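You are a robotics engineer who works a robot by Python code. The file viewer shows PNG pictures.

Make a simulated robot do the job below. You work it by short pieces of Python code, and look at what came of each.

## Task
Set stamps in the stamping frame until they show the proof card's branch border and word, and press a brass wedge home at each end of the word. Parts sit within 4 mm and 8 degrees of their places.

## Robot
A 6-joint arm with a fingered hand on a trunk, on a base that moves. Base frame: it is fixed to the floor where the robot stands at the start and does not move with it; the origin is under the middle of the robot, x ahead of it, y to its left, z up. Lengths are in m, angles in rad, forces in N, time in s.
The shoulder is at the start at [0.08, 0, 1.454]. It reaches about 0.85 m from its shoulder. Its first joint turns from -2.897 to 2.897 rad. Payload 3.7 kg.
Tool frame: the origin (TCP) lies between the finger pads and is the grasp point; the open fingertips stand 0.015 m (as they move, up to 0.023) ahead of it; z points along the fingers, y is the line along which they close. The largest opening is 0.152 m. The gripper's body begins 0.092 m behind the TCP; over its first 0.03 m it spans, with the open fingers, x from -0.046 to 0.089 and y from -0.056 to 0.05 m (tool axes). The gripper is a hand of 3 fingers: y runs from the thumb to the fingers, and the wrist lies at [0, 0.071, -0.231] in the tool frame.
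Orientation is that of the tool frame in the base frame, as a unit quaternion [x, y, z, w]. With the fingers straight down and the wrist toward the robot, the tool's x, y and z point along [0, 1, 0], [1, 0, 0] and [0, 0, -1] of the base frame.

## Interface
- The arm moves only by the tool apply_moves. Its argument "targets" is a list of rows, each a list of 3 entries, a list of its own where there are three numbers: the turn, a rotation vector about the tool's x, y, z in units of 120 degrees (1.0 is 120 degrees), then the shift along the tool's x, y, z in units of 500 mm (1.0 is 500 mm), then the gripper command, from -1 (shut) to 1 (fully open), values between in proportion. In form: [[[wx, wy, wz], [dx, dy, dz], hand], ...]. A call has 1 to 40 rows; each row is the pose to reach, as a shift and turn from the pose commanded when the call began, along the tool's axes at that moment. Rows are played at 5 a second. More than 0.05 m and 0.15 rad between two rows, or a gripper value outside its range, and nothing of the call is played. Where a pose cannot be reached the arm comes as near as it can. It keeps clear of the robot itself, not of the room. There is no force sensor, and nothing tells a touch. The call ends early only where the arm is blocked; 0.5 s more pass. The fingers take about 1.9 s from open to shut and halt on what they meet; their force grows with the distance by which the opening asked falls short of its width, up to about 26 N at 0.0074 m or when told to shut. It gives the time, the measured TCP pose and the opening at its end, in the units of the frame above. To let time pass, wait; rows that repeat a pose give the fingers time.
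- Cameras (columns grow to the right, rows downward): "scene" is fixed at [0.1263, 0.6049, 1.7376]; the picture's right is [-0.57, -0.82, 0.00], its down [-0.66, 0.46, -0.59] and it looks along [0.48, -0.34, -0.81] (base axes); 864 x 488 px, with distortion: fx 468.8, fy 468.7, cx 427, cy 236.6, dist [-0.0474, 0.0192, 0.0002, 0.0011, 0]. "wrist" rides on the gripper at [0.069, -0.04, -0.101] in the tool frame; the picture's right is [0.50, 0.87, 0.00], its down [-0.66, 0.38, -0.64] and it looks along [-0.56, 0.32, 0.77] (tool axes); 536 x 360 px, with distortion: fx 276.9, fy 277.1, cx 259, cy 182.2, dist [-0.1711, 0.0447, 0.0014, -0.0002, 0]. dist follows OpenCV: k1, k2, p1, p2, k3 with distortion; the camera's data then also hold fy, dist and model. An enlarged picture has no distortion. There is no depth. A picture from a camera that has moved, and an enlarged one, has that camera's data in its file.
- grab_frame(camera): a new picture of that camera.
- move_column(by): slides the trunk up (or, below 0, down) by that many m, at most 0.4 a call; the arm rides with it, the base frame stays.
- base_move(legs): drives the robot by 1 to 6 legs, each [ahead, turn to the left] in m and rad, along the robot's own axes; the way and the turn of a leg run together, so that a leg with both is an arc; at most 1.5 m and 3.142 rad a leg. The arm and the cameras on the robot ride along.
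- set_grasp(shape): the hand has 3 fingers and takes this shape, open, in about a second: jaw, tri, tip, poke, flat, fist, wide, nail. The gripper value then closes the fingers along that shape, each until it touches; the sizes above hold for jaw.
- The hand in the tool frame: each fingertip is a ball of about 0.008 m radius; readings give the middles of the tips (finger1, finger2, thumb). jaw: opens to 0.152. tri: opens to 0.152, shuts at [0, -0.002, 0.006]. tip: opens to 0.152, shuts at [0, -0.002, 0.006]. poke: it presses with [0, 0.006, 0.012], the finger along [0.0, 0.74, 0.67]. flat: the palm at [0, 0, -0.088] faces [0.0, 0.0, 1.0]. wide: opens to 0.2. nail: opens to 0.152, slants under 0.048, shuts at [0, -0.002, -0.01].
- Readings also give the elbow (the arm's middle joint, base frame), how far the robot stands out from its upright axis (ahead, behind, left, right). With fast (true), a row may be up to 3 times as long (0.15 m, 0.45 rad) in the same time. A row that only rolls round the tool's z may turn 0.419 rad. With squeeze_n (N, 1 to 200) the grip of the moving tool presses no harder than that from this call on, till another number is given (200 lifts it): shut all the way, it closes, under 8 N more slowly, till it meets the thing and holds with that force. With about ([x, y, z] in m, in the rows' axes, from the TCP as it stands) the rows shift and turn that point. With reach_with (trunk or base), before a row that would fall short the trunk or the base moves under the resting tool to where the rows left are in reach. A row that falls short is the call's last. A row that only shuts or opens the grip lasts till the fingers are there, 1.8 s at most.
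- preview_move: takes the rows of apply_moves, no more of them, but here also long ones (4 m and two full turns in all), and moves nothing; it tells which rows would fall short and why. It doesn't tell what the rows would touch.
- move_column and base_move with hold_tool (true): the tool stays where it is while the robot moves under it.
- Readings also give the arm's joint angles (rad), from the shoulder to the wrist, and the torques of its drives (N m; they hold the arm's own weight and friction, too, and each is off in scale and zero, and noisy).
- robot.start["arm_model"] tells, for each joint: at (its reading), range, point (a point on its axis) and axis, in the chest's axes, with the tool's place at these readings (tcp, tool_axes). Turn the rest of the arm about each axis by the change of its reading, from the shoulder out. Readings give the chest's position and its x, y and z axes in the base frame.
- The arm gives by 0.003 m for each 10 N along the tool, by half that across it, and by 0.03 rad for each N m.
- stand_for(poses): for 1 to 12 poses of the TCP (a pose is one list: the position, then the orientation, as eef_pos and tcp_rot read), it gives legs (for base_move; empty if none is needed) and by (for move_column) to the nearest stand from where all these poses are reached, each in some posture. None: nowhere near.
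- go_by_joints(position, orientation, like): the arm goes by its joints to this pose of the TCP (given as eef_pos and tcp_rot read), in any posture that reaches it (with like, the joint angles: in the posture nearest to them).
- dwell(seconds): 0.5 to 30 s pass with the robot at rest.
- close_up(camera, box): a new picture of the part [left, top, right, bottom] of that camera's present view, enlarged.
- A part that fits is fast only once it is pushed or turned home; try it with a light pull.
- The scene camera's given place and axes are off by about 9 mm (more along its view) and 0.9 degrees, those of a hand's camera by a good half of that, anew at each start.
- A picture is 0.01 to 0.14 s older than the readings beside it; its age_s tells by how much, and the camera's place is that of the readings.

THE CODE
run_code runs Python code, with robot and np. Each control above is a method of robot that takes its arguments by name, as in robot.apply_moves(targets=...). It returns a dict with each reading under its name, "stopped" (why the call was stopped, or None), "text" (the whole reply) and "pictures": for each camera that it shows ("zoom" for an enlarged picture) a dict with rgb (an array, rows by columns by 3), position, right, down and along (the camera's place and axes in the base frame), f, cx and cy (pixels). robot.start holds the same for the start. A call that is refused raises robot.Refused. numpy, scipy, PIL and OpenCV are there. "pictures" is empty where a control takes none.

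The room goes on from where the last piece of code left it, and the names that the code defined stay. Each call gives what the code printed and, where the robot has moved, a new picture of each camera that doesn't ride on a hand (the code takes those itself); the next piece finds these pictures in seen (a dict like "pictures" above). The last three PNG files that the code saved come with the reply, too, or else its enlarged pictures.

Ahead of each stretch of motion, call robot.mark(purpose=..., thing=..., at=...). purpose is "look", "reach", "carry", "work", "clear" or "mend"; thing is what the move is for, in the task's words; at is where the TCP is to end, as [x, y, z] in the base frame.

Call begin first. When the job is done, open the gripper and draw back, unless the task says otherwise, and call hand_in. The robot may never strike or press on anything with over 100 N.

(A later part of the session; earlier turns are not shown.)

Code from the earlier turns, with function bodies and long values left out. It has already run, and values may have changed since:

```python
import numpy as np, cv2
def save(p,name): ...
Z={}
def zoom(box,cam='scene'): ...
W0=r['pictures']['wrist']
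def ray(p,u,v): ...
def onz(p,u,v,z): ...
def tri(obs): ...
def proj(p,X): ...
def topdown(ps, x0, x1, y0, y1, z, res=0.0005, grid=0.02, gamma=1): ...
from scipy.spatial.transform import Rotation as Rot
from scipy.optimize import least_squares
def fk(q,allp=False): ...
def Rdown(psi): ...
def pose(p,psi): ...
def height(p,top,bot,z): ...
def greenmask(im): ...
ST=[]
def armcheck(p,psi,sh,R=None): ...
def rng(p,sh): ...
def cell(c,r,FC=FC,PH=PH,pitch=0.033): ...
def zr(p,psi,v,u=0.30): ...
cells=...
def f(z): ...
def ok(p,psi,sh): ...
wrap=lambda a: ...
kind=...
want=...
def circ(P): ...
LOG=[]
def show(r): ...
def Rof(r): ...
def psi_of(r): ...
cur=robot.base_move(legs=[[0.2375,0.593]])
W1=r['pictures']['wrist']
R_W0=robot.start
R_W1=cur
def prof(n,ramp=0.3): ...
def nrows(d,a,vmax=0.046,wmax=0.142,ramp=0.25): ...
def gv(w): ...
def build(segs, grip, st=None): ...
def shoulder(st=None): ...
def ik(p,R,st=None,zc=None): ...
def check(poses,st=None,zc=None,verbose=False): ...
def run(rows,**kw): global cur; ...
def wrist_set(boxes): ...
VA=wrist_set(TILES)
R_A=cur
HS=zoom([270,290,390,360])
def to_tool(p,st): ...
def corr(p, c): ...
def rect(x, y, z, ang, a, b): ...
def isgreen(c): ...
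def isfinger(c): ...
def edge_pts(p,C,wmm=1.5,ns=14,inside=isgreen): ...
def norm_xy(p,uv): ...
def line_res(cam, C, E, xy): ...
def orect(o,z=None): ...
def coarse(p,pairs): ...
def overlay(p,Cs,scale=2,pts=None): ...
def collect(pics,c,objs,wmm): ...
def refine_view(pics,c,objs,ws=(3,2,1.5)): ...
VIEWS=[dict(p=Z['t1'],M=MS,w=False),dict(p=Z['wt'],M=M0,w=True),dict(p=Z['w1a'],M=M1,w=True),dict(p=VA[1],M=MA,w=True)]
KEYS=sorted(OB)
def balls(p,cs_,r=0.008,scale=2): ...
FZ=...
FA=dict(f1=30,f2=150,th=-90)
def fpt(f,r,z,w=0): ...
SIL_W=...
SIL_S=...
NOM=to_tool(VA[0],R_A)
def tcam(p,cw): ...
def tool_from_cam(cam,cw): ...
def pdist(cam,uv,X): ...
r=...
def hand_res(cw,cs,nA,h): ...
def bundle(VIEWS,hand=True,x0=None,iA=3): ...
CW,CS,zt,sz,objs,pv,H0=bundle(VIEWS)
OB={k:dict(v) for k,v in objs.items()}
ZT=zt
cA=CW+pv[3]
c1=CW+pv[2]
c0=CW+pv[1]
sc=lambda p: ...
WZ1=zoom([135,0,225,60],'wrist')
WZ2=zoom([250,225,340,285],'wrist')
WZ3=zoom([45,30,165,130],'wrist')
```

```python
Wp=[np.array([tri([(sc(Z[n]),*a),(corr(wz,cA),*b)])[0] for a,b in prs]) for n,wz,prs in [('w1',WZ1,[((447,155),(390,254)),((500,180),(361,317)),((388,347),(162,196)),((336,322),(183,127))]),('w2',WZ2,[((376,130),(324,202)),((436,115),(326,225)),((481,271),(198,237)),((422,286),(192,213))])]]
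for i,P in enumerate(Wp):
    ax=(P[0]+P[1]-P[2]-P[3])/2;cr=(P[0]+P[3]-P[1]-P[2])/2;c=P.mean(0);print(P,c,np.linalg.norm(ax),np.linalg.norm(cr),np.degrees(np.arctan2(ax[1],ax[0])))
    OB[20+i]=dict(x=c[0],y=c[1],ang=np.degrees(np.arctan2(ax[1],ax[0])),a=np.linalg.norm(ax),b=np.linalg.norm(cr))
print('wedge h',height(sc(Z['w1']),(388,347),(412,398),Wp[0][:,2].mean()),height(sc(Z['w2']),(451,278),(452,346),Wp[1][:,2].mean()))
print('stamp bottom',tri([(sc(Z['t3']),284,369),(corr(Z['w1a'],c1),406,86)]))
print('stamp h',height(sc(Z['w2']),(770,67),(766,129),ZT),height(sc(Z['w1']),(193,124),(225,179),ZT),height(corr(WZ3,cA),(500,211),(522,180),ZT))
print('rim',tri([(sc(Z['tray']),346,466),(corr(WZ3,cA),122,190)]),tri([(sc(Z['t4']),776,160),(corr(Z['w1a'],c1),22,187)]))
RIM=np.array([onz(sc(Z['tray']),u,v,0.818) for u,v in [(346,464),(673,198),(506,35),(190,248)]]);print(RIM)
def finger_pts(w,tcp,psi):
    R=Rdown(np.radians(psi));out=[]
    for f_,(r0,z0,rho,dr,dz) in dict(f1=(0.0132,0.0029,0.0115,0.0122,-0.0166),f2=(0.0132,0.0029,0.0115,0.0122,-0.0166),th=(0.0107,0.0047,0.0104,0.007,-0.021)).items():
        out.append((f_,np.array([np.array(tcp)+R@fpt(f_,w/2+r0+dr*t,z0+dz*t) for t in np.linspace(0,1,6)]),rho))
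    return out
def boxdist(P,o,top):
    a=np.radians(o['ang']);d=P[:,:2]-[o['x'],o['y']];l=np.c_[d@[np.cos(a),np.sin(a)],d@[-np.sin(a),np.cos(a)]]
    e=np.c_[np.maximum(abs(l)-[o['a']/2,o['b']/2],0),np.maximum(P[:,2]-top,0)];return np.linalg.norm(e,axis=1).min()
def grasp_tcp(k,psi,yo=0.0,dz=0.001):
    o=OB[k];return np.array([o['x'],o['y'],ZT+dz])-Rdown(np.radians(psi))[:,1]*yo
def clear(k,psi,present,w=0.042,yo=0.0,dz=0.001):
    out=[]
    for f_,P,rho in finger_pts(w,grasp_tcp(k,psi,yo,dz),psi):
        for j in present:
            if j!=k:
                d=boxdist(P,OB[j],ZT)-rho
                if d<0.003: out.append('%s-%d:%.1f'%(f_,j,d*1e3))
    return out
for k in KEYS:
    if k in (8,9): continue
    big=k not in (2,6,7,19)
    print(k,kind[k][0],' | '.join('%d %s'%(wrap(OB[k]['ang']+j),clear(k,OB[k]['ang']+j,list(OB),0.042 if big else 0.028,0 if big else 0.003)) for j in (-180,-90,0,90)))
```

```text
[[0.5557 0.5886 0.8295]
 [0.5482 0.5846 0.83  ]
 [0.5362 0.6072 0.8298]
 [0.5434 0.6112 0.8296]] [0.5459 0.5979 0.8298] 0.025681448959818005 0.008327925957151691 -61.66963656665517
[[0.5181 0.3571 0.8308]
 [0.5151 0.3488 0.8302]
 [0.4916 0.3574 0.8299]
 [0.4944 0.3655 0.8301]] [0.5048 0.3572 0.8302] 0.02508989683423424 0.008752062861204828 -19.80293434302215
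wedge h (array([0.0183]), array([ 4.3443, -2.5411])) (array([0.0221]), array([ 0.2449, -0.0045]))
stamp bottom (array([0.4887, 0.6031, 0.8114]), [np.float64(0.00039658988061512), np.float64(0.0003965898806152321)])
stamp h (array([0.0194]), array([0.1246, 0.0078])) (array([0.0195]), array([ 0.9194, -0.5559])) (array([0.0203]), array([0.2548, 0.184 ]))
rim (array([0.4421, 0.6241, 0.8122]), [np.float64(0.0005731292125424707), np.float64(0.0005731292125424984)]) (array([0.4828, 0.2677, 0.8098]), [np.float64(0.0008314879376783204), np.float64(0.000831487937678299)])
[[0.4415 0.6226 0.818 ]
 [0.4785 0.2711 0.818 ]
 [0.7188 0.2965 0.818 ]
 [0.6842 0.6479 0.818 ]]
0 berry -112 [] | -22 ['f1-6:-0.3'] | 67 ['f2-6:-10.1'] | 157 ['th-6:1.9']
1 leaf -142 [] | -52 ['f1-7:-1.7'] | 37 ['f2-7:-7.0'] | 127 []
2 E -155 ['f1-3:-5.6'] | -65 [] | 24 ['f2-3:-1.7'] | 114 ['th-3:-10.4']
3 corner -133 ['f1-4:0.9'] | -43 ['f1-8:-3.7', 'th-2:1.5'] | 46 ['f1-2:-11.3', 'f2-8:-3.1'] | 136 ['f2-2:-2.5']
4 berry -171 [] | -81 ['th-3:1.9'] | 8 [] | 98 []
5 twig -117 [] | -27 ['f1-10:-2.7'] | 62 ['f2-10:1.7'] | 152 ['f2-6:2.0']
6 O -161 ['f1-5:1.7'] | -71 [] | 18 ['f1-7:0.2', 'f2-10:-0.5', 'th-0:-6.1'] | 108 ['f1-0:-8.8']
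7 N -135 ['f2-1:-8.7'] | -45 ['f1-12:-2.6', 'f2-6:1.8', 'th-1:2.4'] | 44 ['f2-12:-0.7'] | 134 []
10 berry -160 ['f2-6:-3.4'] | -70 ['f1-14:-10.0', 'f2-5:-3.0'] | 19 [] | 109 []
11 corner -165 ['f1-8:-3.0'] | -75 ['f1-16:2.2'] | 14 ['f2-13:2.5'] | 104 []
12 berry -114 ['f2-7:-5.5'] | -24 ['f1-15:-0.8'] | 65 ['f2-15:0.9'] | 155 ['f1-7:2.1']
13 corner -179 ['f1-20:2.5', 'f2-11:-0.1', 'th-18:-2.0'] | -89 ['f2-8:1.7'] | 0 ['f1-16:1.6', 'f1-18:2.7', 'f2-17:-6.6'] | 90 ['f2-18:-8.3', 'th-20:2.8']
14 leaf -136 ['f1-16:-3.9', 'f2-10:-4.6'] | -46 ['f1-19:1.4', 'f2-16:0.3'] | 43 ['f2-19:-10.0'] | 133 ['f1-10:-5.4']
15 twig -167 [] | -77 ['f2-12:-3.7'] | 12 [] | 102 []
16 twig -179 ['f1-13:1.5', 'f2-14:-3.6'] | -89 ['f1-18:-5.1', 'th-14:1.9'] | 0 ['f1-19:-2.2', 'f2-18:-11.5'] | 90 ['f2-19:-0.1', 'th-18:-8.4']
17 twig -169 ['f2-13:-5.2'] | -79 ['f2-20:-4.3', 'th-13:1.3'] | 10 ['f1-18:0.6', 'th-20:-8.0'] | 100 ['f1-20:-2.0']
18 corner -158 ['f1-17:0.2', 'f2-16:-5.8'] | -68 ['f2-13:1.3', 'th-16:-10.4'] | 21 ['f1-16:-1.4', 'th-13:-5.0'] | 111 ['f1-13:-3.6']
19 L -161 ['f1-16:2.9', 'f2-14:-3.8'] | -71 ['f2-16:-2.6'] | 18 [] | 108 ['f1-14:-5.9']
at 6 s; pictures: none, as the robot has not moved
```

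```python
FC=np.array([0.7766,-0.0622]);PH=21.8;PITCH=0.032
for k in kind:
    g=kind[k][1];kind[k]=(kind[k][0],g+wrap(OB[k]['ang']-ST[k]['ang']))
def cellxy(n): return cell(*cells[n],FC=FC,PH=PH,pitch=PITCH)
ZS=np.arange(1.10,1.481,0.01)
def zr2(p,psi):
    a=[];br=0
    for zc in ZS:
        good=True
        for z in (0.833,0.87):
            q,D=ik([p[0],p[1],z],Rdown(np.radians(psi)),zc=zc)
            if q is None or D>0.598 or q[4]<-1.97 or abs(q[5])>2.96: good=False;break
        if good: a.append(zc);br=int(np.sign(q[5]))
    return ((round(a[0],2),round(a[-1],2)),br) if a else (None,0)
def conflicts(k,psi,w,yos):
    out=[]
    for yo in yos:
        c={}
        for f_,P,rho in finger_pts(w,grasp_tcp(k,psi,yo,0.0015),psi):
            for j in OB:
                if j!=k:
                    d=boxdist(P,OB[j],ZT if j<20 else 0.830)-rho
                    if d<0.001: c[j]=min(c.get(j,1),d)
        out.append((yo,c))
    return out
OPT={}
for cn,(kd,a) in want.items():
    if cn in 'NOEL': continue
    for pl in (0,-90):
        zp,bp=zr2(cellxy(cn),PH+pl)
        if zp is None: continue
        for k,(k2,g) in kind.items():
            if k2!=kd: continue
            pk=wrap(pl-a+g);z,bk=zr2([OB[k]['x'],OB[k]['y']],pk)
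            if z: OPT.setdefault(cn,[]).append((k,pk,pl,z,bk,zp,bp,conflicts(k,pk,0.041,(-0.002,0,0.002))))
for cn,v in OPT.items(): print(cn,[(k,int(pk),pl,f(z),bk,f(zp),bp) for k,pk,pl,z,bk,zp,bp,c in v])
def isdrop(cn,pl,filled):
    c,r=cells[cn];nb=[(0,1),(1,0),(-1,0)] if pl==0 else [(1,0),(0,1),(0,-1)]
    return any((c+a,r+b) in [cells[n] for n in filled] for a,b in nb)
def search(CD=2.0,CX=1.0,CT=0.5):
    beam=[(0,(),frozenset(),frozenset(OB),1,(1.45,1.45),True)]
    for step in range(14):
        nx={}
        for cost,seq,filled,pres,br,zz,_ in beam:
            for cn,v in OPT.items():
                if cn in filled: continue
                for k,pk,pl,z,bk,zp,bp,cf in v:
                    if k not in pres: continue
                    pen,yo=min((sum((0.001-d)*1e3*(1.5 if j in (8,9,20,21) else 1) for j,d in c.items() if j in pres),yo) for yo,c in cf)
                    if pen>5: continue
                    c2=cost+0.5*pen+0.1*pen**2+CX*((bk!=br)+(bp!=bk));dr=isdrop(cn,pl,filled);c2+=CD*dr
                    if z[1]-z[0]<0.045: c2+=0.7
                    z2=zz
                    for rg in (z,zp):
                        lo,hi=max(z2[0],rg[0]),min(z2[1],rg[1])
                        if lo<=hi: z2=(lo,hi)
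                        else: z2=rg;c2+=CT
                    key=(filled|{cn},pres-{k},bp,z2)
                    if key not in nx or nx[key][0]>c2: nx[key]=(c2,seq+((cn,k,int(pk),pl,bk,bp,dr,round(pen,1),f(z),f(zp)),),key[0],key[1],bp,z2,True)
        beam=sorted(nx.values(),key=lambda t:t[0])[:6000]
    return beam
B=search()
for b in B[:2]:
    print(b[0]);[print('  ',s) for s in b[1]]
```

```text
TL [(11, 14, 0, '1.15-1.48', -1, '1.10-1.44', 1), (13, 90, 0, '1.11-1.47', 1, '1.10-1.44', 1), (18, 21, 0, '1.17-1.48', -1, '1.10-1.44', 1), (3, 136, -90, '1.13-1.23', 1, '1.13-1.41', -1), (13, 0, -90, '1.16-1.43', -1, '1.13-1.41', -1)]
TR [(3, -43, 0, '1.16-1.21', -1, '1.10-1.30', 1), (11, 104, 0, '1.17-1.48', 1, '1.10-1.30', 1), (18, 111, 0, '1.18-1.48', 1, '1.10-1.30', 1), (11, 14, -90, '1.15-1.48', -1, '1.10-1.30', -1), (13, 90, -90, '1.11-1.47', 1, '1.10-1.30', -1), (18, 21, -90, '1.17-1.48', -1, '1.10-1.30', -1)]
BR [(3, -43, -90, '1.16-1.21', -1, '1.10-1.42', -1), (11, 104, -90, '1.17-1.48', 1, '1.10-1.42', -1), (18, 111, -90, '1.18-1.48', 1, '1.10-1.42', -1)]
BL [(3, 136, 0, '1.13-1.23', 1, '1.18-1.48', 1), (13, 0, 0, '1.16-1.43', -1, '1.18-1.48', 1)]
T1 [(5, -27, 0, '1.22-1.44', -1, '1.10-1.42', 1), (15, 102, 0, '1.30-1.48', 1, '1.10-1.42', 1), (16, 90, 0, '1.18-1.48', 1, '1.10-1.42', 1), (17, 100, 0, '1.10-1.43', 1, '1.10-1.42', 1), (15, 12, -90, '1.24-1.48', -1, '1.10-1.39', -1), (16, 0, -90, '1.22-1.48', -1, '1.10-1.39', -1), (17, 10, -90, '1.11-1.40', -1, '1.10-1.39', -1)]
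T3 [(5, -27, 0, '1.22-1.44', -1, '1.10-1.35', 1), (15, 102, 0, '1.30-1.48', 1, '1.10-1.35', 1), (16, 90, 0, '1.18-1.48', 1, '1.10-1.35', 1), (17, 100, 0, '1.10-1.43', 1, '1.10-1.35', 1), (15, 12, -90, '1.24-1.48', -1, '1.10-1.34', -1), (16, 0, -90, '1.22-1.48', -1, '1.10-1.34', -1), (17, 10, -90, '1.11-1.40', -1, '1.10-1.34', -1)]
T2 [(10, 19, 0, '1.18-1.48', -1, '1.10-1.39', 1), (12, 65, 0, '1.22-1.48', 1, '1.10-1.39', 1), (10, -70, -90, '1.42-1.45', -1, '1.10-1.37', -1), (12, -24, -90, '1.28-1.48', -1, '1.10-1.37', -1)]
B1 [(5, 152, 0, '1.35-1.38', 1, '1.16-1.48', 1), (15, -77, 0, '1.48-1.48', -1, '1.16-1.48', 1), (5, 62, -90, '1.12-1.48', 1, '1.17-1.48', -1), (16, -179, -90, '1.42-1.43', 1, '1.17-1.48', -1)]
B3 [(5, 152, 0, '1.35-1.38', 1, '1.12-1.44', 1), (15, -77, 0, '1.48-1.48', -1, '1.12-1.44', 1), (5, 62, -90, '1.12-1.48', 1, '1.11-1.45', -1), (16, -179, -90, '1.42-1.43', 1, '1.11-1.45', -1)]
B2 [(0, 67, 0, '1.13-1.48', 1, '1.15-1.47', 1), (4, 98, 0, '1.10-1.22', 1, '1.15-1.47', 1), (0, -22, -90, '1.18-1.46', -1, '1.14-1.47', -1), (4, 8, -90, '1.10-1.22', -1, '1.14-1.47', -1), (10, 109, -90, '1.24-1.48', 1, '1.14-1.47', -1), (12, 155, -90, '1.46-1.48', 1, '1.14-1.47', -1)]
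L1 [(1, 127, 0, '1.36-1.45', 1, '1.15-1.48', 1), (14, 43, 0, '1.34-1.48', -1, '1.15-1.48', 1), (1, 37, -90, '1.39-1.48', 1, '1.18-1.48', -1), (14, -46, -90, '1.39-1.48', -1, '1.18-1.48', -1)]
L2 [(10, -70, 0, '1.42-1.45', -1, '1.12-1.47', 1), (12, -24, 0, '1.28-1.48', -1, '1.12-1.47', 1), (0, 67, -90, '1.13-1.48', 1, '1.16-1.45', -1), (4, 98, -90, '1.10-1.22', 1, '1.16-1.45', -1)]
R2 [(1, -52, 0, '1.30-1.48', -1, '1.10-1.35', 1), (14, 133, -90, '1.32-1.48', 1, '1.10-1.35', -1)]
R1 [(0, -22, 0, '1.18-1.46', -1, '1.10-1.38', 1), (4, 8, 0, '1.10-1.22', -1, '1.10-1.38', 1), (10, 109, 0, '1.24-1.48', 1, '1.10-1.38', 1), (12, 155, 0, '1.46-1.48', 1, '1.10-1.38', 1), (10, 19, -90, '1.18-1.48', -1, '1.10-1.39', -1), (12, 65, -90, '1.22-1.48', 1, '1.10-1.39', -1)]
19.44227591418379
   ('T1', 17, 100, 0, 1, 1, False, np.float64(1.8), '1.10-1.43', '1.10-1.42')
   ('B1', 5, 62, -90, 1, -1, False, 0, '1.12-1.48', '1.17-1.48')
   ('T2', 12, -24, -90, -1, -1, False, 0, '1.28-1.48', '1.10-1.37')
   ('T3', 15, 12, -90, -1, -1, False, 0, '1.24-1.48', '1.10-1.34')
   ('B2', 0, -22, -90, -1, -1, False, 0, '1.18-1.46', '1.14-1.47')
   ('L1', 14, -46, -90, -1, -1, False, 0, '1.39-1.48', '1.18-1.48')
   ('L2', 10, -70, 0, -1, 1, False, 0, '1.42-1.45', '1.12-1.47')
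   ('B3', 16, -179, -90, 1, -1, False, 0, '1.42-1.43', '1.11-1.45')
   ('R2', 1, -52, 0, -1, 1, False, np.float64(0.4), '1.30-1.48', '1.10-1.35')
   ('BR', 11, 104, -90, 1, -1, False, 0, '1.17-1.48', '1.10-1.42')
   ('TL', 13, 0, -90, -1, -1, True, 0, '1.16-1.43', '1.13-1.41')
   ('TR', 18, 21, -90, -1, -1, True, 0, '1.17-1.48', '1.10-1.30')
   ('R1', 4, 8, 0, -1, 1, True, 0, '1.10-1.22', '1.10-1.38')
   ('BL', 3, 136, 0, 1, 1, True, np.float64(1.6), '1.13-1.23', '1.18-1.48')
19.94227591418379
   ('T1', 17, 100, 0, 1, 1, False, np.float64(1.8), '1.10-1.43', '1.10-1.42')
   ('B1', 5, 62, -90, 1, -1, False, 0, '1.12-1.48', '1.17-1.48')
   ('T2', 12, -24, -90, -1, -1, False, 0, '1.28-1.48', '1.10-1.37')
   ('T3', 15, 12, -90, -1, -1, False, 0, '1.24-1.48', '1.10-1.34')
   ('TR', 11, 14, -90, -1, -1, False, 0, '1.15-1.48', '1.10-1.30')
   ('B2', 0, -22, -90, -1, -1, False, 0, '1.18-1.46', '1.14-1.47')
   ('L1', 14, -46, -90, -1, -1, False, 0, '1.39-1.48', '1.18-1.48')
   ('L2', 10, -70, 0, -1, 1, False, 0, '1.42-1.45', '1.12-1.47')
   ('B3', 16, -179, -90, 1, -1, False, 0, '1.42-1.43', '1.11-1.45')
   ('TL', 13, 0, -90, -1, -1, True, 0, '1.16-1.43', '1.13-1.41')
   ('BR', 18, 111, -90, 1, -1, False, 0, '1.18-1.48', '1.10-1.42')
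   ('R1', 4, 8, 0, -1, 1, False, 0, '1.10-1.22', '1.10-1.38')
   ('BL', 3, 136, 0, 1, 1, True, np.float64(1.6), '1.13-1.23', '1.18-1.48')
   ('R2', 1, -52, 0, -1, 1, True, np.float64(0.4), '1.30-1.48', '1.10-1.35')
at 6 s; pictures: none, as the robot has not moved
```

```python
fr=sc(Z['fr']);zw=0.8245
P=dict(oTR=(372,46),oBR=(658,168),oBL=(468,419),oTL=(168,280),iTR=(380,68),iBR=(622,172),iBL=(456,393),iTL=(207,273),jTR=(408,136),jBR=(527,188),jBL=(427,314),jTL=(304,259),sTR=(438,154),sBR=(490,176),sBL=(396,292),sTL=(344,268))
Q={k:onz(fr,*v,zw) for k,v in P.items()}
c=np.mean([Q[k] for k in ('oTR','oBR','oBL','oTL')],0);a=Q['oTR']+Q['oBR']-Q['oTL']-Q['oBL'];ph=np.degrees(np.arctan2(a[1],a[0]))+90;print(c,ph)
e=np.array([np.cos(np.radians(ph)),np.sin(np.radians(ph)),0]);rr=np.array([e[1],-e[0],0])
for k,v in Q.items(): print(k,np.round(np.array([(v-c)@rr,(v-c)@e])*1e3,1))
def search(CD=2.0,CX=1.0,CT=0.5,first=None,start=None,W=4000):
    beam=[start or (0,(),frozenset(),frozenset(OB),1,(1.45,1.45),True)]
    for step in range(14-len(beam[0][2])):
        nx={}
        for cost,seq,filled,pres,br,zz,_ in beam:
            for cn,v in OPT.items():
                if cn in filled: continue
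                for k,pk,pl,z,bk,zp,bp,cf in v:
                    if k not in pres: continue
                    pen,yo=min((sum((0.001-d)*1e3*(1.5 if j in (8,9,20,21) else 1) for j,d in c.items() if j in pres),yo) for yo,c in cf)
                    if pen>5: continue
                    dr=isdrop(cn,pl,filled)
                    if first and step==0 and (pen>0 or bk!=1 or bp!=1): continue
                    c2=cost+0.5*pen+0.1*pen**2+CX*((bk!=br)+(bp!=bk))+CD*dr
                    if z[1]-z[0]<0.045: c2+=0.7
                    z2=zz
                    for rg in (z,zp):
                        lo,hi=max(z2[0],rg[0]),min(z2[1],rg[1])
                        if lo<=hi: z2=(lo,hi)
                        else: z2=rg;c2+=CT
                    key=(filled|{cn},pres-{k},bp,z2)
                    if key not in nx or nx[key][0]>c2: nx[key]=(c2,seq+((cn,k,int(pk),pl,bk,bp,dr,round(float(pen),1),f(z),f(zp)),),key[0],key[1],bp,z2,True)
        beam=sorted(nx.values(),key=lambda t:t[0])[:W]
    return beam
for cd in (2.0,0.8):
    B=search(CD=cd,first=True,W=30000)
    for b in B[:1]:
        print(b[0]);[print('  ',s) for s in b[1]]
```

```text
[ 0.7771 -0.0621  0.8245] 21.339723463341883
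oTR [91.8 75.4]
oBR [ 92.3 -75.4]
oBL [-91.3 -75.4]
oTL [-92.8  75.4]
iTR [80.4 64.7]
iBR [ 80.8 -62.8]
iBL [-81.1 -64. ]
iTL [-79.5  63.1]
jTR [47.2 31. ]
jBR [ 47.3 -31.1]
jBL [-47.1 -31. ]
jTL [-48.1  31.3]
sTR [44.4 13.6]
sBR [ 44.9 -13.3]
sBL [-43. -13.]
sTL [-43.   13.6]
19.742275914183786
   ('R1', 10, 109, 0, 1, 1, False, 0.0, '1.24-1.48', '1.10-1.38')
   ('T1', 17, 100, 0, 1, 1, False, 1.8, '1.10-1.43', '1.10-1.42')
   ('BL', 3, 136, 0, 1, 1, False, 1.6, '1.13-1.23', '1.18-1.48')
   ('L2', 4, 98, -90, 1, -1, False, 0.0, '1.10-1.22', '1.16-1.45')
   ('T2', 12, -24, -90, -1, -1, False, 0.0, '1.28-1.48', '1.10-1.37')
   ('T3', 15, 12, -90, -1, -1, False, 0.0, '1.24-1.48', '1.10-1.34')
   ('R2', 1, -52, 0, -1, 1, False, 0.4, '1.30-1.48', '1.10-1.35')
   ('B1', 5, 62, -90, 1, -1, False, 0.0, '1.12-1.48', '1.17-1.48')
   ('B2', 0, -22, -90, -1, -1, False, 0.0, '1.18-1.46', '1.14-1.47')
   ('TL', 13, 0, -90, -1, -1, True, 0.0, '1.16-1.43', '1.13-1.41')
   ('TR', 11, 14, -90, -1, -1, True, 0.0, '1.15-1.48', '1.10-1.30')
   ('L1', 14, -46, -90, -1, -1, True, 0.0, '1.39-1.48', '1.18-1.48')
   ('B3', 16, -179, -90, 1, -1, False, 0.0, '1.42-1.43', '1.11-1.45')
   ('BR', 18, 111, -90, 1, -1, True, 0.0, '1.18-1.48', '1.10-1.42')
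14.242275914183788
   ('R1', 10, 109, 0, 1, 1, False, 0.0, '1.24-1.48', '1.10-1.38')
   ('T1', 17, 100, 0, 1, 1, False, 1.8, '1.10-1.43', '1.10-1.42')
   ('BL', 3, 136, 0, 1, 1, False, 1.6, '1.13-1.23', '1.18-1.48')
   ('L2', 4, 98, -90, 1, -1, False, 0.0, '1.10-1.22', '1.16-1.45')
   ('B2', 0, -22, -90, -1, -1, False, 0.0, '1.18-1.46', '1.14-1.47')
   ('T2', 12, -24, -90, -1, -1, False, 0.0, '1.28-1.48', '1.10-1.37')
   ('TL', 13, 0, -90, -1, -1, True, 0.0, '1.16-1.43', '1.13-1.41')
   ('R2', 1, -52, 0, -1, 1, False, 0.4, '1.30-1.48', '1.10-1.35')
   ('TR', 18, 111, 0, 1, 1, False, 0.0, '1.18-1.48', '1.10-1.30')
   ('T3', 16, 90, 0, 1, 1, True, 0.0, '1.18-1.48', '1.10-1.35')
   ('B3', 5, 62, -90, 1, -1, False, 0.0, '1.12-1.48', '1.11-1.45')
   ('L1', 14, -46, -90, -1, -1, True, 0.0, '1.39-1.48', '1.18-1.48')
   ('B1', 15, -77, 0, -1, 1, True, 0.0, '1.48-1.48', '1.16-1.48')
   ('BR', 11, 104, -90, 1, -1, True, 0.0, '1.17-1.48', '1.10-1.42')
at 6 s; pictures: none, as the robot has not moved
```

```python
def column(by,hold=True):
    global cur
    cur=robot.move_column(by=float(by),hold_tool=hold);LOG.append({k:v for k,v in cur.items() if k!='pictures'});show(cur)
def goto(tg,psi,w=None,w0=None,n=None,vmax=0.046,do=True,**kw):
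    p0=np.array(cur['eef_pos']);d=np.array(tg)-p0;da=wrap(psi-psi_of(cur));n=n or nrows(d,da,vmax)
    global GRIP
    g1=GRIP if w is None else gv(w)
    rows,poses=build([(0,n,d,da)],[(0,n,GRIP,g1)]);check(poses)
    if do: run(rows,**kw);GRIP=g1
    return rows
GRIP=gv(0.052)
k=10;ps=OB[k]['ang']+90;g=grasp_tcp(k,ps,0,0.001)
robot.mark(purpose='reach',thing='berry stamp',at=list(map(float,g)))
column(1.25-1.454)
goto(g+[0,0,0.024],ps,w=0.041)
CT=[[170,70,350,190],[170,150,350,270],[60,60,240,180],[280,60,460,180],[60,160,240,280],[280,160,460,280],[170,0,350,120],[170,240,350,360]]
VB=wrist_set(CT);R_B=cur
save(overlay(corr(VB[0],CW),[orect(OB[j]) for j in OB]),'w.png')
```

```text
t 9.4 stopped None pos [0.5602, 0.5369, 0.9019] psi 119.91 w 0.0523 chest [0.225, 0.0665, 1.2508] base [0.2234, 0.0668, 0.588]
  tips [[0.0303, 0.0167, 0.0062], [-0.0303, 0.0165, 0.0063], [0.0, -0.0342, 0.0059]] q [-0.29, 0.682, 0.0, 1.515, 0.677, -1.843, 2.234]
rows 4 maxD 0.476 qmin [-0.26  0.4   1.59  0.68 -1.9   2.24] qmax [-0.07  0.63  1.85  0.7  -1.86  2.26] maxdq 0.12
t 10.7 stopped None pos [0.578, 0.4137, 0.8553] psi 109.11 w 0.0417 chest [0.2252, 0.0664, 1.2509] base [0.2234, 0.0668, 0.588]
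  tips [[0.0244, 0.0144, 0.0057], [-0.0247, 0.0143, 0.006], [0.0003, -0.0295, 0.0057]] q [-0.065, 0.396, 0.0, 1.852, 0.702, -1.901, 2.241]
at 11 s; pictures: scene, w.png
```

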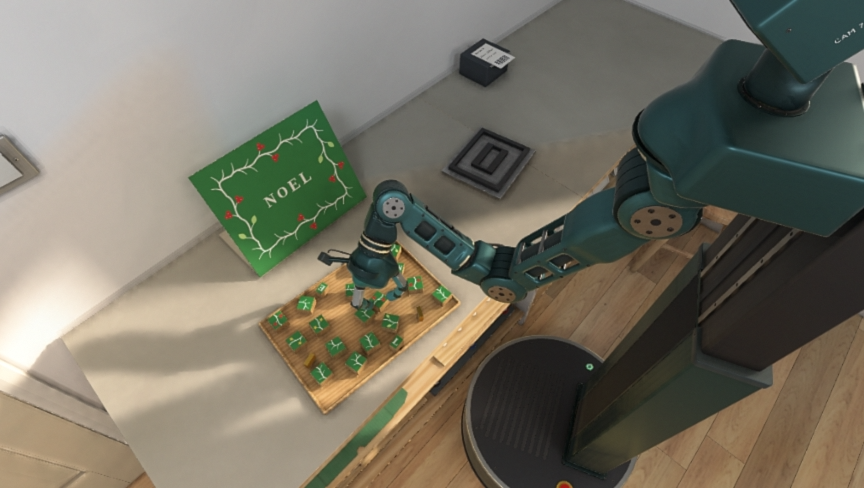

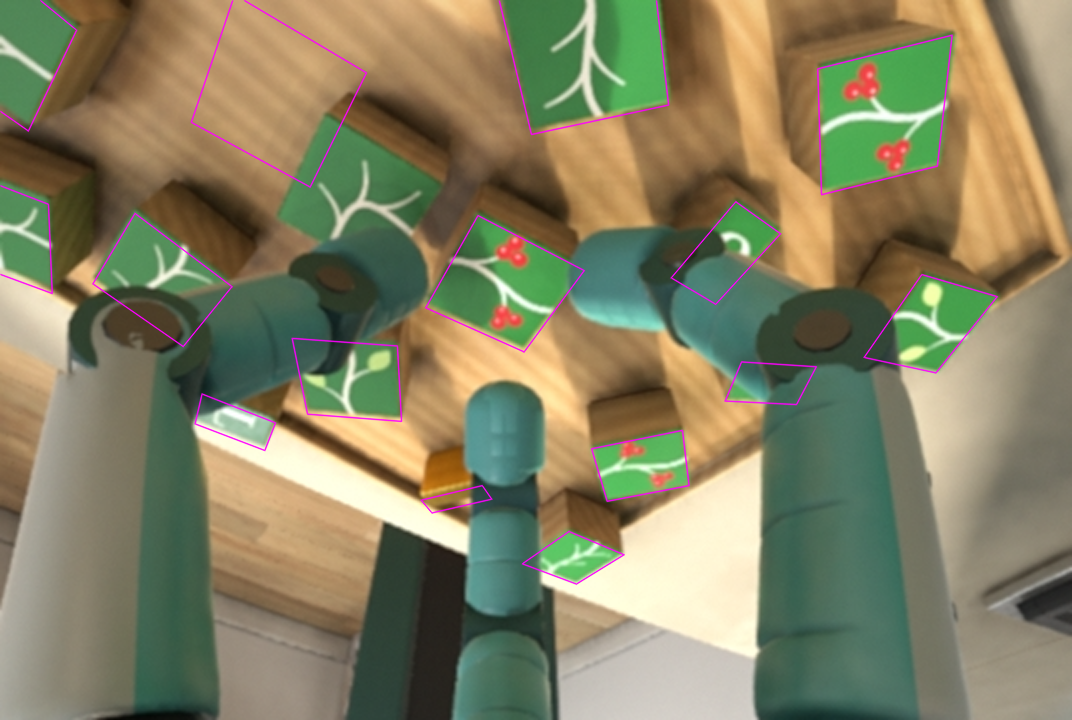

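```python
S2=zoom([305,265,425,345]);S3=zoom([250,220,470,420])
def hand_overlay(p,st,w,t=None,R=None,scale=1):
    t=np.array(st['eef_pos']) if t is None else t
    im=None
    cs_=[P[0] for f_,P,rho in finger_pts(w,t,psi_of(st))]
    return balls(p,cs_,r=0.011,scale=scale)
q=sc(S2);q['rgb']=hand_overlay(q,cur,0.0417);save(overlay(q,[orect(OB[j]) for j in OB],1),'s.png')
save(overlay(sc(S3),[orect(OB[j]) for j in OB],1),'s2.png')
save(cv2.resize(zoom([120,30,300,180],'wrist')['rgb'],None,fx=2,fy=2),'w.png')
print(cur['text'])
```

```text
clock: 10.7
eef_pos: [0.578, 0.4137, 0.8553]
tcp_rot: [0.986, 0.166, 0.001, 0.0]
grip_width: 0.0417
shape: jaw
fingertips: [[0.0244, 0.0144, 0.0057], [-0.0247, 0.0143, 0.006], [0.0003, -0.0295, 0.0057]]
joint angles: [-0.065, 0.396, 0.0, 1.852, 0.702, -1.901, 2.241]
joint torques: [0.2, 7.69, -0.75, 4.13, 0.12, 0.23, 0.18]
elbow: [0.4212, 0.2115, 0.9474]
joints allow a turn about the tool's z of: [0.873, -0.175]
trunk travel left (down, up): [-0.611, 0.229]
robot x, y, heading: [0.2234, 0.0668, 0.588]
stands out: [0.592, 0.268, 0.304, 0.304]
chest position: [0.2252, 0.0664, 1.2509]
chest axes: [[0.834, 0.5518, -0.0002], [-0.5518, 0.834, 0.0002], [0.0002, 0.0, 1.0]]
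at 11 s; pictures: s.png, s2.png, w.png
```

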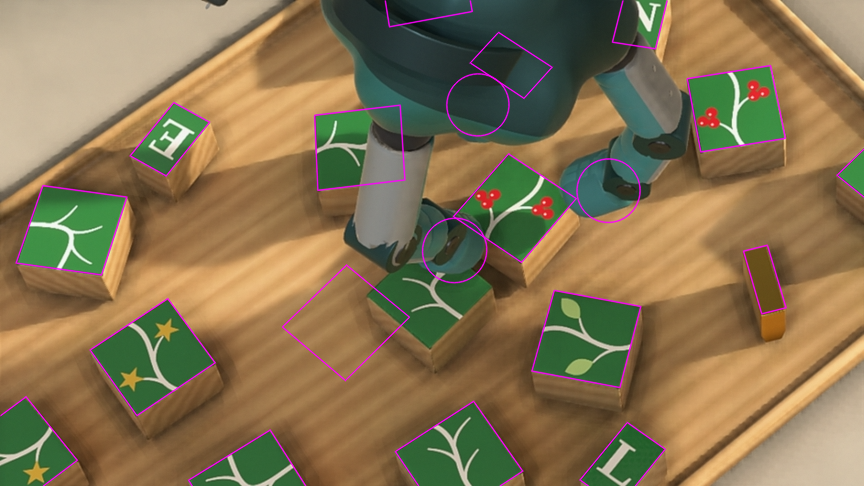

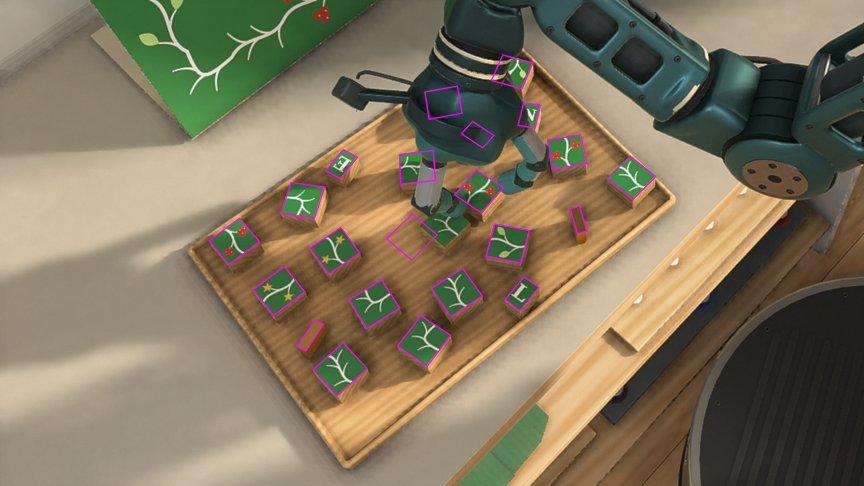

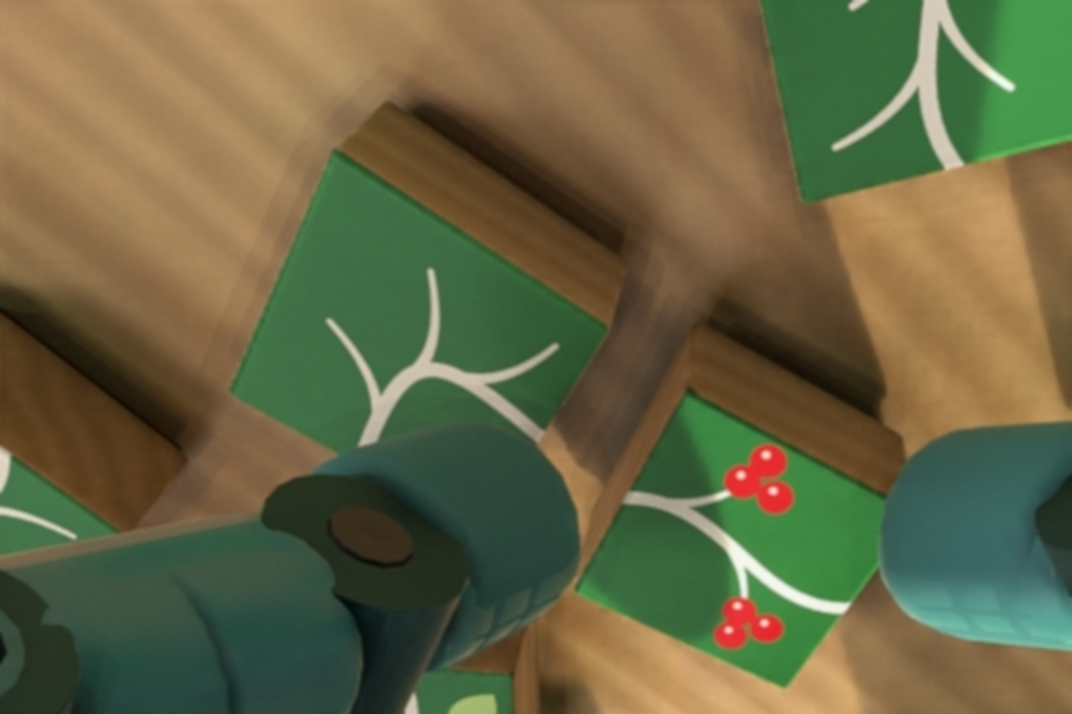

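```python
def fit_obj(pics,cs_,o,z,ws=(3,1.5,1.0),freez=False,inside=isgreen,verbose=True):
    o=dict(o);o.setdefault('z',z)
    for w in ws:
        obs=[]
        for p,c in zip(pics,cs_):
            q=corr(p,c) if c is not None else p;E=edge_pts(q,orect(o,o['z']),w,inside=inside)
            if len(E): obs.append((q,E[:,0].astype(int),norm_xy(p,E[:,1:])))
        def f(x):
            C=rect(x[0],x[1],x[3],x[2]*1000,o['a'],o['b'])
            return np.r_[np.concatenate([line_res(q,C,e,xy)*np.linalg.norm(C.mean(0)-q['position']) for q,e,xy in obs])*1e3/0.1,(x[3]-z)/(0.003 if freez else 1e-5)]
        r=least_squares(f,[o['x'],o['y'],o['ang']/1000,o['z']],loss='soft_l1',x_scale=0.001);o.update(x=r.x[0],y=r.x[1],ang=r.x[2]*1000,z=r.x[3])
    if verbose: print('fit %.4f %.4f z %.4f ang %.2f'%(o['x'],o['y'],o['z'],o['ang']),'edges',np.bincount(np.concatenate([e for q,e,xy in obs]),minlength=4),'med mm %.3f'%(np.median(abs(r.fun))*0.1))
    return o
OB11_old=dict(OB[11])
c=onz(corr(VB[0],CW),181,98,ZT);print(c)
stat={j:o for j,o in OB.items() if j!=11 and j<20}
cB,MB=refine_view(VB[1:],CW.copy(),stat)
o=dict(OB[11],x=c[0],y=c[1]);o=fit_obj(VB[1:],[cB]*9,o,ZT,ws=(4,2,1));print(o['x']-OB[11]['x'],o['y']-OB[11]['y'],o['ang']-OB[11]['ang'])
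VIEWS.append(dict(p=VB[1],M=MB,w=True))
objs={k:OB[k] for k in KEYS}
CW,CS,zt,sz,objs,pv,H0=bundle(VIEWS)
```

```text
[0.5714 0.4557 0.8318]
view [ 0.0049 -0.0026 -0.0034  0.0035  0.0032  0.0011] n 509 med mrad 0.44
fit 0.5686 0.4554 z 0.8318 ang 14.02 edges [36 18  6 14] med mm 0.013
-0.0064252752317247586 -0.02976090518075336 -0.6526260173042431
cost 394.9806390609748 
cw [0.0038 0.0006 0.0006 0.0031 0.0024 0.0005] [0.0005 0.0013 0.0014 0.0003 0.0024 0.0028] 
cs [-0.0095  0.003   0.0012 -0.0023 -0.0003  0.0094] [0.0008 0.0013 0.0015 0.001  0.0024 0.0033] 
zt 0.8319197585252375 0.0037544513231747593 sz [0.0311 0.0163 0.0255] 
pv [[ 0.     -0.      0.      0.      0.      0.    ]
 [ 0.0007 -0.0001  0.0005 -0.0008  0.0005 -0.0009]
 [-0.0004  0.001   0.0013  0.0001 -0.0001  0.0013]
 [-0.0005  0.0001  0.0014 -0.0001 -0.0007 -0.0007]
 [ 0.0003 -0.0013 -0.0033  0.0001  0.0004  0.0004]] 
hand [ 0.0512 -0.0135  0.0093  0.0607 -0.0483  0.0105  0.039   0.0027  0.0115] [ 0.0435 -0.0169  0.0085  0.0623 -0.048   0.0102  0.0366  0.0043  0.0105] 
 [0.0003 0.0045 0.0015 0.0004 0.0039 0.0009 0.0007 0.0038 0.0007 0.0004 0.004  0.0009 0.0005 0.0038 0.0007 0.0007 0.0041 0.0006]
[-0.1  0.1 -0.1  0.2 -0.1  0.1  0.1 -0.1  0.  -0.   0.  -0.  -0.5  0.   0.2 -0.2  0.  -0.1  0.1 -0.   0.1  0.3  0.   0.2 -0.  -0.  -0.   0.1  0.1
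  0.3  0.1 -0.2  0.   0.4  0.5  0.8  0.2  0.   0.2  0.6 -0.2  0.  -0.1 -0.1 -0.1 -0.6 -0.2  0.1 -0.2 -0.4 -0.3 -0.3  0.  -0.8 -0.   0.3 -0.2  0.1
 -0.4]
at 11 s; pictures: none, as the robot has not moved
```

```python
ZT=zt
for k in KEYS: OB[k]=dict(objs[k])
cB=CW+pv[4]
o=fit_obj(VB[1:]+[S2],[cB]*8+[CS],o,ZT,ws=(1.5,1));OB[11].update(x=o['x'],y=o['y'],ang=o['ang'])
kind[11]=('corner',OB[11]['ang'])
def options():
    OPT={}
    for cn,(kd,a) in want.items():
        if cn in 'NOEL': continue
        for pl in (0,-90):
            zp,bp=zr2(cellxy(cn),PH+pl)
            if zp is None: continue
            for k,(k2,g) in kind.items():
                if k2!=kd or k not in OB: continue
                pk=wrap(pl-a+g);z,bk=zr2([OB[k]['x'],OB[k]['y']],pk)
                if z: OPT.setdefault(cn,[]).append((k,pk,pl,z,bk,zp,bp,conflicts(k,pk,0.041,(-0.002,0,0.002))))
    return OPT
OPT=options()
print(clear(11,104,list(OB),0.041),clear(11,14,list(OB),0.041),clear(10,109,list(OB),0.041))
for cd in (2.0,0.8):
    B=search(CD=cd,first=True,W=30000,start=(0,(),frozenset(),frozenset(OB),1,(1.24,1.26),True))
    for b in B[:1]:
        print(b[0]);[print('  ',s) for s in b[1]]
```

```text
fit 0.5688 0.4557 z 0.8319 ang 14.00 edges [42 23 19 28] med mm 0.025
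['f1-5:-3.0', 'f2-14:-5.2'] ['f1-10:-11.2'] ['th-11:-10.4']
21.03747729194211
   ('B1', 5, 152, 0, 1, 1, False, 0.0, '1.35-1.38', '1.17-1.48')
   ('T1', 17, 100, 0, 1, 1, False, 2.2, '1.10-1.43', '1.10-1.42')
   ('T2', 12, -24, -90, -1, -1, False, 0.0, '1.28-1.48', '1.10-1.37')
   ('B2', 0, -22, -90, -1, -1, False, 0.0, '1.18-1.46', '1.15-1.47')
   ('L1', 14, -46, -90, -1, -1, False, 0.0, '1.39-1.48', '1.18-1.48')
   ('L2', 10, -70, 0, -1, 1, False, 0.0, '1.42-1.45', '1.12-1.47')
   ('B3', 16, -179, -90, 1, -1, False, 0.0, '1.42-1.43', '1.11-1.45')
   ('T3', 15, 12, -90, -1, -1, False, 0.0, '1.24-1.48', '1.10-1.34')
   ('TR', 11, 13, -90, -1, -1, False, 0.0, '1.17-1.48', '1.10-1.30')
   ('TL', 13, 0, -90, -1, -1, True, 0.0, '1.16-1.43', '1.13-1.41')
   ('BR', 18, 111, -90, 1, -1, False, 0.0, '1.17-1.48', '1.10-1.42')
   ('R1', 4, 8, 0, -1, 1, False, 0.0, '1.10-1.22', '1.10-1.38')
   ('BL', 3, 136, 0, 1, 1, True, 1.6, '1.13-1.23', '1.18-1.48')
   ('R2', 1, -52, 0, -1, 1, True, 0.5, '1.30-1.48', '1.10-1.35')
15.637477291942114
   ('B3', 5, 152, 0, 1, 1, False, 0.0, '1.35-1.38', '1.12-1.44')
   ('T1', 17, 100, 0, 1, 1, False, 2.2, '1.10-1.43', '1.10-1.42')
   ('BL', 3, 136, 0, 1, 1, False, 1.6, '1.13-1.23', '1.18-1.48')
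   ('L2', 4, 98, -90, 1, -1, False, 0.0, '1.10-1.22', '1.16-1.45')
   ('T2', 12, -24, -90, -1, -1, False, 0.0, '1.28-1.48', '1.10-1.37')
   ('TL', 13, 0, -90, -1, -1, True, 0.0, '1.16-1.43', '1.13-1.41')
   ('B2', 0, -22, -90, -1, -1, True, 0.0, '1.18-1.46', '1.15-1.47')
   ('R2', 1, -52, 0, -1, 1, False, 0.5, '1.30-1.48', '1.10-1.35')
   ('BR', 18, 111, -90, 1, -1, False, 0.0, '1.17-1.48', '1.10-1.42')
   ('L1', 14, -46, -90, -1, -1, True, 0.0, '1.39-1.48', '1.18-1.48')
   ('B1', 15, -77, 0, -1, 1, True, 0.0, '1.48-1.48', '1.17-1.48')
   ('TR', 11, 103, 0, 1, 1, False, 0.0, '1.20-1.48', '1.10-1.31')
   ('T3', 16, 90, 0, 1, 1, True, 0.0, '1.18-1.48', '1.10-1.35')
   ('R1', 10, 109, 0, 1, 1, True, 0.0, '1.24-1.48', '1.10-1.38')
at 11 s; pictures: none, as the robot has not moved
```

```python
for cn,v in OPT.items():
    for k,pk,pl,z,bk,zp,bp,cf in v:
        if bk==1 and bp==1:
            pen,yo=min((sum((0.001-d)*1e3 for j,d in c.items()),yo) for yo,c in cf)
            if pen>2: continue
            lo,hi=max(z[0],zp[0]),min(z[1],zp[1])
            if lo>hi: continue
            st=(0.5*(not lo<=1.25<=hi),((cn,k,int(pk),pl,1,1,False,round(pen,1),f(z),f(zp)),),frozenset([cn]),frozenset(OB)-{k},1,(1.25,1.25) if lo<=1.25<=hi else (lo,hi),True)
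            B=search(CD=1.2,start=st,W=5000)
            if B: print('%.1f'%B[0][0],' '.join('%s:%d@%d%s%s'%(s[0],s[1],s[2],'f' if s[3]==0 else 'r','*' if s[6] else '') for s in B[0][1]))
```

```text
16.5 BL:3@136f T1:17@100f L2:4@98r B2:0@-22r T2:12@-24r TL:13@0r* R2:1@-52f B1:5@152f* BR:18@111r L1:14@-46r* B3:15@-77f* TR:11@103f T3:16@90f* R1:10@109f*
18.3 T1:15@102f B3:5@152f BL:3@136f L2:4@98r L1:14@-46r* T2:12@-24r R2:1@-52f TR:11@103f T3:17@100f* B1:16@-179r B2:0@-22r* TL:13@0r* BR:18@111r R1:10@19r*
16.0 T1:17@100f BL:3@136f L2:4@98r B2:0@-22r T2:12@-24r TL:13@0r* R2:1@-52f B3:5@152f* BR:18@111r L1:14@-46r* B1:15@-77f* TR:11@103f T3:16@90f* R1:10@109f*
18.5 T3:15@102f B1:5@152f B2:0@-22r L1:14@-46r L2:10@-70f B3:16@-179r R2:1@-52f T1:17@100f T2:12@65f* BR:11@103r TL:13@0r* TR:18@21r* R1:4@8f* BL:3@136f*
17.0 T3:17@100f B1:5@152f TL:13@0r T1:15@12r B2:0@-22r T2:12@-24r* L1:14@-46r L2:10@-70f* B3:16@-179r R2:1@-52f BR:11@103r TR:18@21r* R1:4@8f* BL:3@136f*
18.9 T2:12@65f BL:3@136f T1:17@100f* L2:4@98r B2:0@-22r T3:15@12r TL:13@0r* TR:18@21r L1:14@-46r* B3:16@-179r R2:1@-52f* B1:5@152f* BR:11@103r R1:10@19r*
17.1 B1:5@152f T1:17@100f T2:12@-24r B2:0@-22r T3:15@12r L1:14@-46r L2:10@-70f B3:16@-179r R2:1@-52f BR:11@103r TL:13@0r* TR:18@21r* R1:4@8f* BL:3@136f*
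17.5 B3:5@152f BL:3@136f T1:17@100f L2:4@98r T2:12@-24r T3:15@12r TL:13@0r* TR:18@21r L1:14@-46r* B1:16@-179r R2:1@-52f* BR:11@103r B2:0@-22r* R1:10@19r*
20.5 B2:4@98f T1:17@100f B1:5@152f* T2:12@-24r T3:15@12r L1:14@-46r L2:10@-70f BR:11@103r TL:13@0r* R1:0@-22f B3:16@-179r* R2:1@-52f TR:18@111f* BL:3@136f*
at 11 s; pictures: none, as the robot has not moved
```

```python
G=dict(th=zoom([135,105,225,175],'wrist'),f1=zoom([275,105,365,175],'wrist'),f2=zoom([208,182,298,252],'wrist'))
def tipcloud(f_,r,z,rho,p,ncol=(255,0,255)):
    return balls(p,[fpt(f_,r,z)],r=rho,scale=1)
ims=[]
for f_,(r0,z0,rho) in dict(th=(0.0107,0.0043,0.0105),f1=(0.0132,0.0027,0.0115),f2=(0.0132,0.0027,0.0115)).items():
    p=tcam(G[f_],CW);ims.append(tipcloud(f_,0.0417/2+r0,z0,rho,p))
save(np.vstack([np.hstack(ims[:2]),np.hstack([ims[2],ims[2]*0])]),'w.png')
```

```text
at 11 s; pictures: w.png
```

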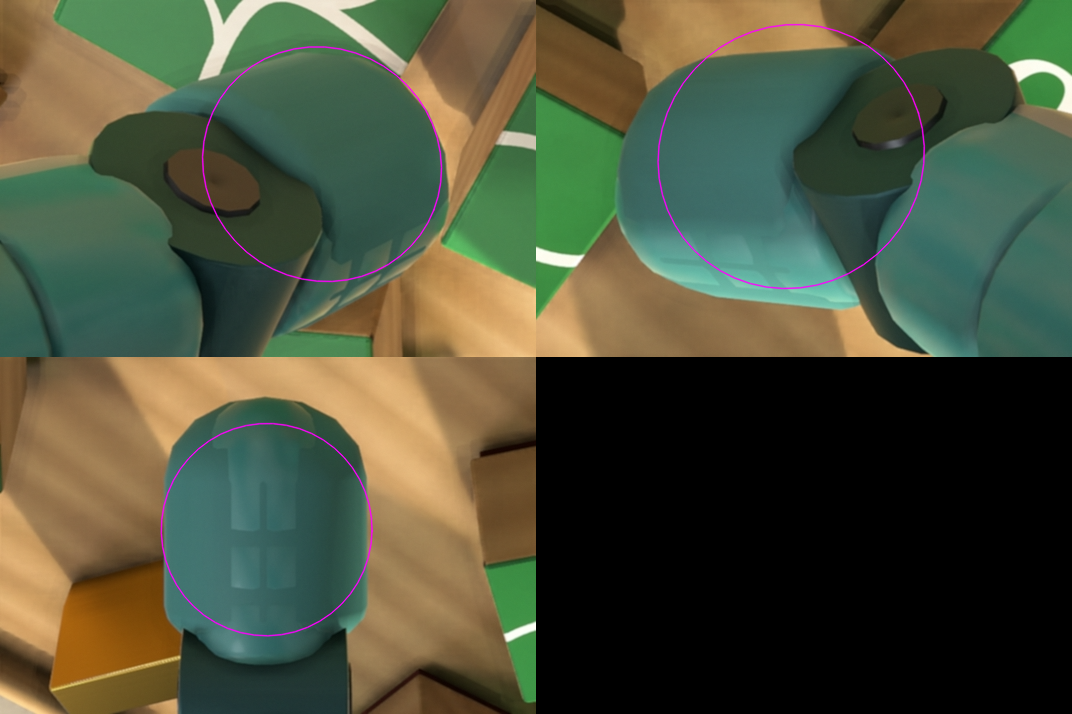

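```python
SIL=dict(th=[(360,55),(410,88),(436,130),(448,190),(445,228),(420,265)],f1=[(170,58),(135,72),(105,100),(86,145),(80,200),(87,235),(110,268)],f2=[(265,40),(225,46),(190,66),(170,98),(305,46),(335,66),(360,98)])
for fs in (['th'],['f1'],['f1','f2']):
    r=least_squares(lambda x:[np.linalg.norm(pdist(tcam(G[f_],CW),uv,fpt(f_,x[0],x[1])))-x[2] for f_ in fs for uv in SIL[f_]],[0.03,0.003,0.0105],x_scale=0.001)
    print(fs,r.x,'inner',r.x[0]-r.x[2],'lowest',r.x[1]+r.x[2],np.round(r.fun*1e3,2))
for f_,uv,w_ in [('th',(214,180),0.0085),('f1',(364,112),-0.0093)]:
    r=least_squares(lambda x:pdist(tcam(G[f_],CW),uv,fpt(f_,x[0],x[1],w_)),[0.04,-0.015],x_scale=0.001);print('joint',f_,r.x)
```

```text
['th'] [0.0318 0.0012 0.0119] inner 0.019999274493416243 lowest 0.013034188372563212 [ 0.    0.07 -0.11 -0.1   0.26 -0.12]
['f1'] [0.0297 0.0024 0.0115] inner 0.018205865784739147 lowest 0.013832667916085378 [-0.15  0.15  0.17 -0.2  -0.09  0.13 -0.02]
['f1', 'f2'] [0.0297 0.0023 0.0115] inner 0.018222171584413315 lowest 0.013759127472793349 [-0.12  0.18  0.21 -0.17 -0.08  0.14 -0.02 -0.14  0.07  0.29 -0.05  0.01 -0.16 -0.16]
joint th [ 0.039  -0.0168]
joint f1 [ 0.0438 -0.013 ]
at 11 s; pictures: none, as the robot has not moved
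```

```python
FM=dict(f1=(0.0089,0.0023,0.0115,0.014,-0.0153),f2=(0.0089,0.0023,0.0115,0.014,-0.0153),th=(0.0102,0.003,0.011,0.008,-0.02))
def finger_pts(w,tcp,psi):
    R=Rdown(np.radians(psi))
    return [(f_,np.array([np.array(tcp)+R@fpt(f_,w/2+r0+dr*t,z0+dz*t) for t in np.linspace(0,1,6)]),rho) for f_,(r0,z0,rho,dr,dz) in FM.items()]
def margins(k,psi,w,yo,xo=0,dz=0.0005,lim=0.004):
    g=grasp_tcp(k,psi,yo,dz)-Rdown(np.radians(psi))[:,0]*xo;out={}
    for f_,P,rho in finger_pts(w,g,psi):
        for j in OB:
            d=boxdist(P,OB[j],ZT if j<20 else ZT-0.002)-rho
            if d<lim or j==k: out['%s-%s'%(f_,'self' if j==k else j)]=round(float(d*1e3),1)
    return out
for yo in (-0.005,-0.003,0): print(yo,margins(17,OB[17]['ang']+90,0.049,yo))
def transfer(tg,psi,zc=0.885,w=None,wrows=None,da=None,vmax=0.042,pre=None):
    p0=np.array(cur['eef_pos']);d=np.array(tg)-p0;da=wrap(psi-psi_of(cur)) if da is None else da
    up=max(zc-p0[2],0);top=p0[2]+up;dn=tg[2]-top
    n=nrows(d[:2],da,vmax,0.14,0.3);n1=3 if up>0.02 else 2;s=(2 if p0[2]<0.86 else 0) if up>0.004 else 0
    n3=3 if abs(dn)>0.012 else 2
    segs=[(0,n1,[0,0,up],0),(s,n,[d[0],d[1],0],da),(s+n-2,n3+1,[0,0,dn],0)]
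    g1=GRIP if w is None else gv(w)
    rows,poses=build(segs,[(s,max(2,n//2),GRIP,g1)]);Q=check(poses);return rows,g1
def go(rg,**kw):
    global GRIP
    rows,g1=rg;r=run(rows,**kw);GRIP=g1;return r
k=17;ps=OB[k]['ang']+90;g=grasp_tcp(k,ps,-0.003,0.0005)
rg=transfer(g+[0,0,0.024],ps,w=0.049);print(robot.preview_move(targets=rg[0])['text'])
```

```text
-0.005 {'f1-self': 3.3, 'f1-20': 1.2, 'f2-self': 3.3, 'th-self': 3.2}
-0.003 {'f1-self': 2.5, 'f1-20': -0.1, 'f2-self': 2.5, 'th-self': 5.2}
0 {'f1-self': 2.0, 'f1-20': -1.6, 'f2-self': 2.0, 'th-self': 8.2}
rows 11 maxD 0.496 qmin [-0.48  0.41  1.48  0.42 -1.96  2.26] qmax [-0.07  0.62  1.9   0.72 -1.51  2.57] maxdq 0.10
every row is in reach
fingertips at the last pose, as now bent (base frame): [[0.534, 0.579, 0.851], [0.487, 0.57, 0.851], [0.503, 0.617, 0.851]]
at 11 s; pictures: scene
```

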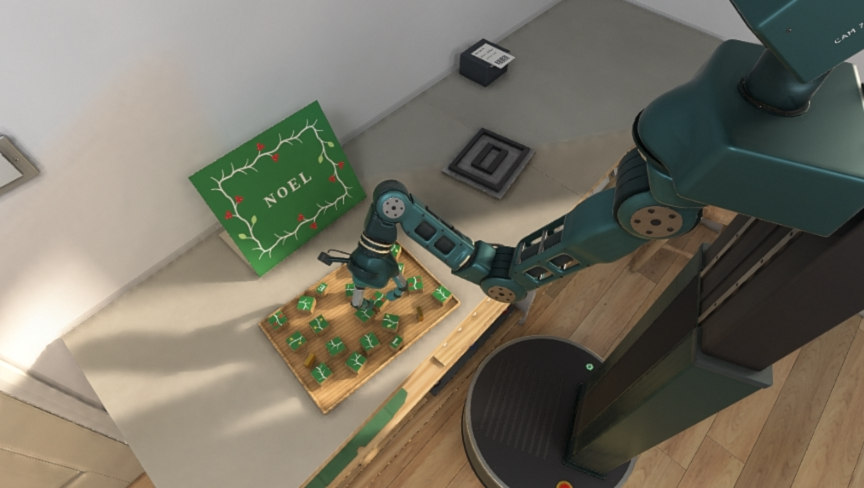

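```python
def locate(pics,objs_,c=None,ws=(3,1.5,1.0)):
    c=CW.copy() if c is None else c
    for w in ws:
        M=collect(pics,c,objs_,w)
        f=lambda c:np.r_[np.concatenate([line_res(corr(pics[0],c),orect(objs_[k]),e,xy) for k,(e,xy) in M.items()])*1000*0.4,(c[:3]-CW[:3])/0.003,(c[3:]-CW[3:])/0.002]
        r=least_squares(f,c,loss='soft_l1',f_scale=0.5,x_scale=0.01);c=r.x
    t,R=tool_from_cam(corr(pics[0],c),CW)
    st=dict(cur,eef_pos=list(t),tcp_rot=list(Rot.from_matrix(R).as_quat()))
    print('seen tool',t,'psi %.2f'%psi_of(st),'z axis',R[:,2],'| minus reading',(t-cur['eef_pos'])*1e3,'| stamps',{k:len(v[0]) for k,v in M.items()},'med %.2f'%np.median(abs(r.fun)))
    return c,st,M
def stamps(): return {j:o for j,o in OB.items() if j<20}
k=17;ps=OB[k]['ang']+90;g=grasp_tcp(k,ps,-0.005,0.0005)
robot.mark(purpose='reach',thing='twig stamp',at=list(map(float,g)))
go(transfer(g+[0,0,0.024],ps,w=0.048))
VC=wrist_set(CT);R_C=cur
cC,st,MC=locate(VC[1:],stamps())
o=fit_obj(VC[1:],[cC]*8,OB[k],ZT,ws=(1.5,1));print(OB[k])
save(overlay(corr(VC[0],cC),[orect(OB[j]) for j in OB]),'w.png')
```

```text
rows 11 maxD 0.494 qmin [-0.47  0.41  1.49  0.42 -1.96  2.26] qmax [-0.07  0.62  1.9   0.72 -1.52  2.57] maxdq 0.10
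t 13.3 stopped None pos [0.5075, 0.5859, 0.8562] psi 100.56 w 0.0484 chest [0.2249, 0.0665, 1.2509] base [0.2234, 0.0668, 0.588]
  tips [[0.0286, 0.0153, 0.0057], [-0.028, 0.0161, 0.0059], [0.0, -0.0324, 0.0053]] q [-0.468, 0.602, 0.0, 1.487, 0.433, -1.527, 2.546]
seen tool [0.5084 0.5863 0.8575] psi 100.59 z axis [-0.0051  0.0021 -1.    ] | minus reading [0.9156 0.418  1.3062] | stamps {13: 57, 17: 109, 16: 58, 18: 101, 8: 23, 11: 1, 19: 74, 9: 9} med 0.16
fit 0.5066 0.5915 z 0.8319 ang 10.79 edges [22 21 36 31] med mm 0.049
{'x': np.float64(0.5065190580599779), 'y': np.float64(0.5914501356620434), 'ang': np.float64(10.469958693095844), 'a': np.float64(0.03105176329857104), 'b': np.float64(0.03105176329857104)}
at 13 s; pictures: scene, w.png
```

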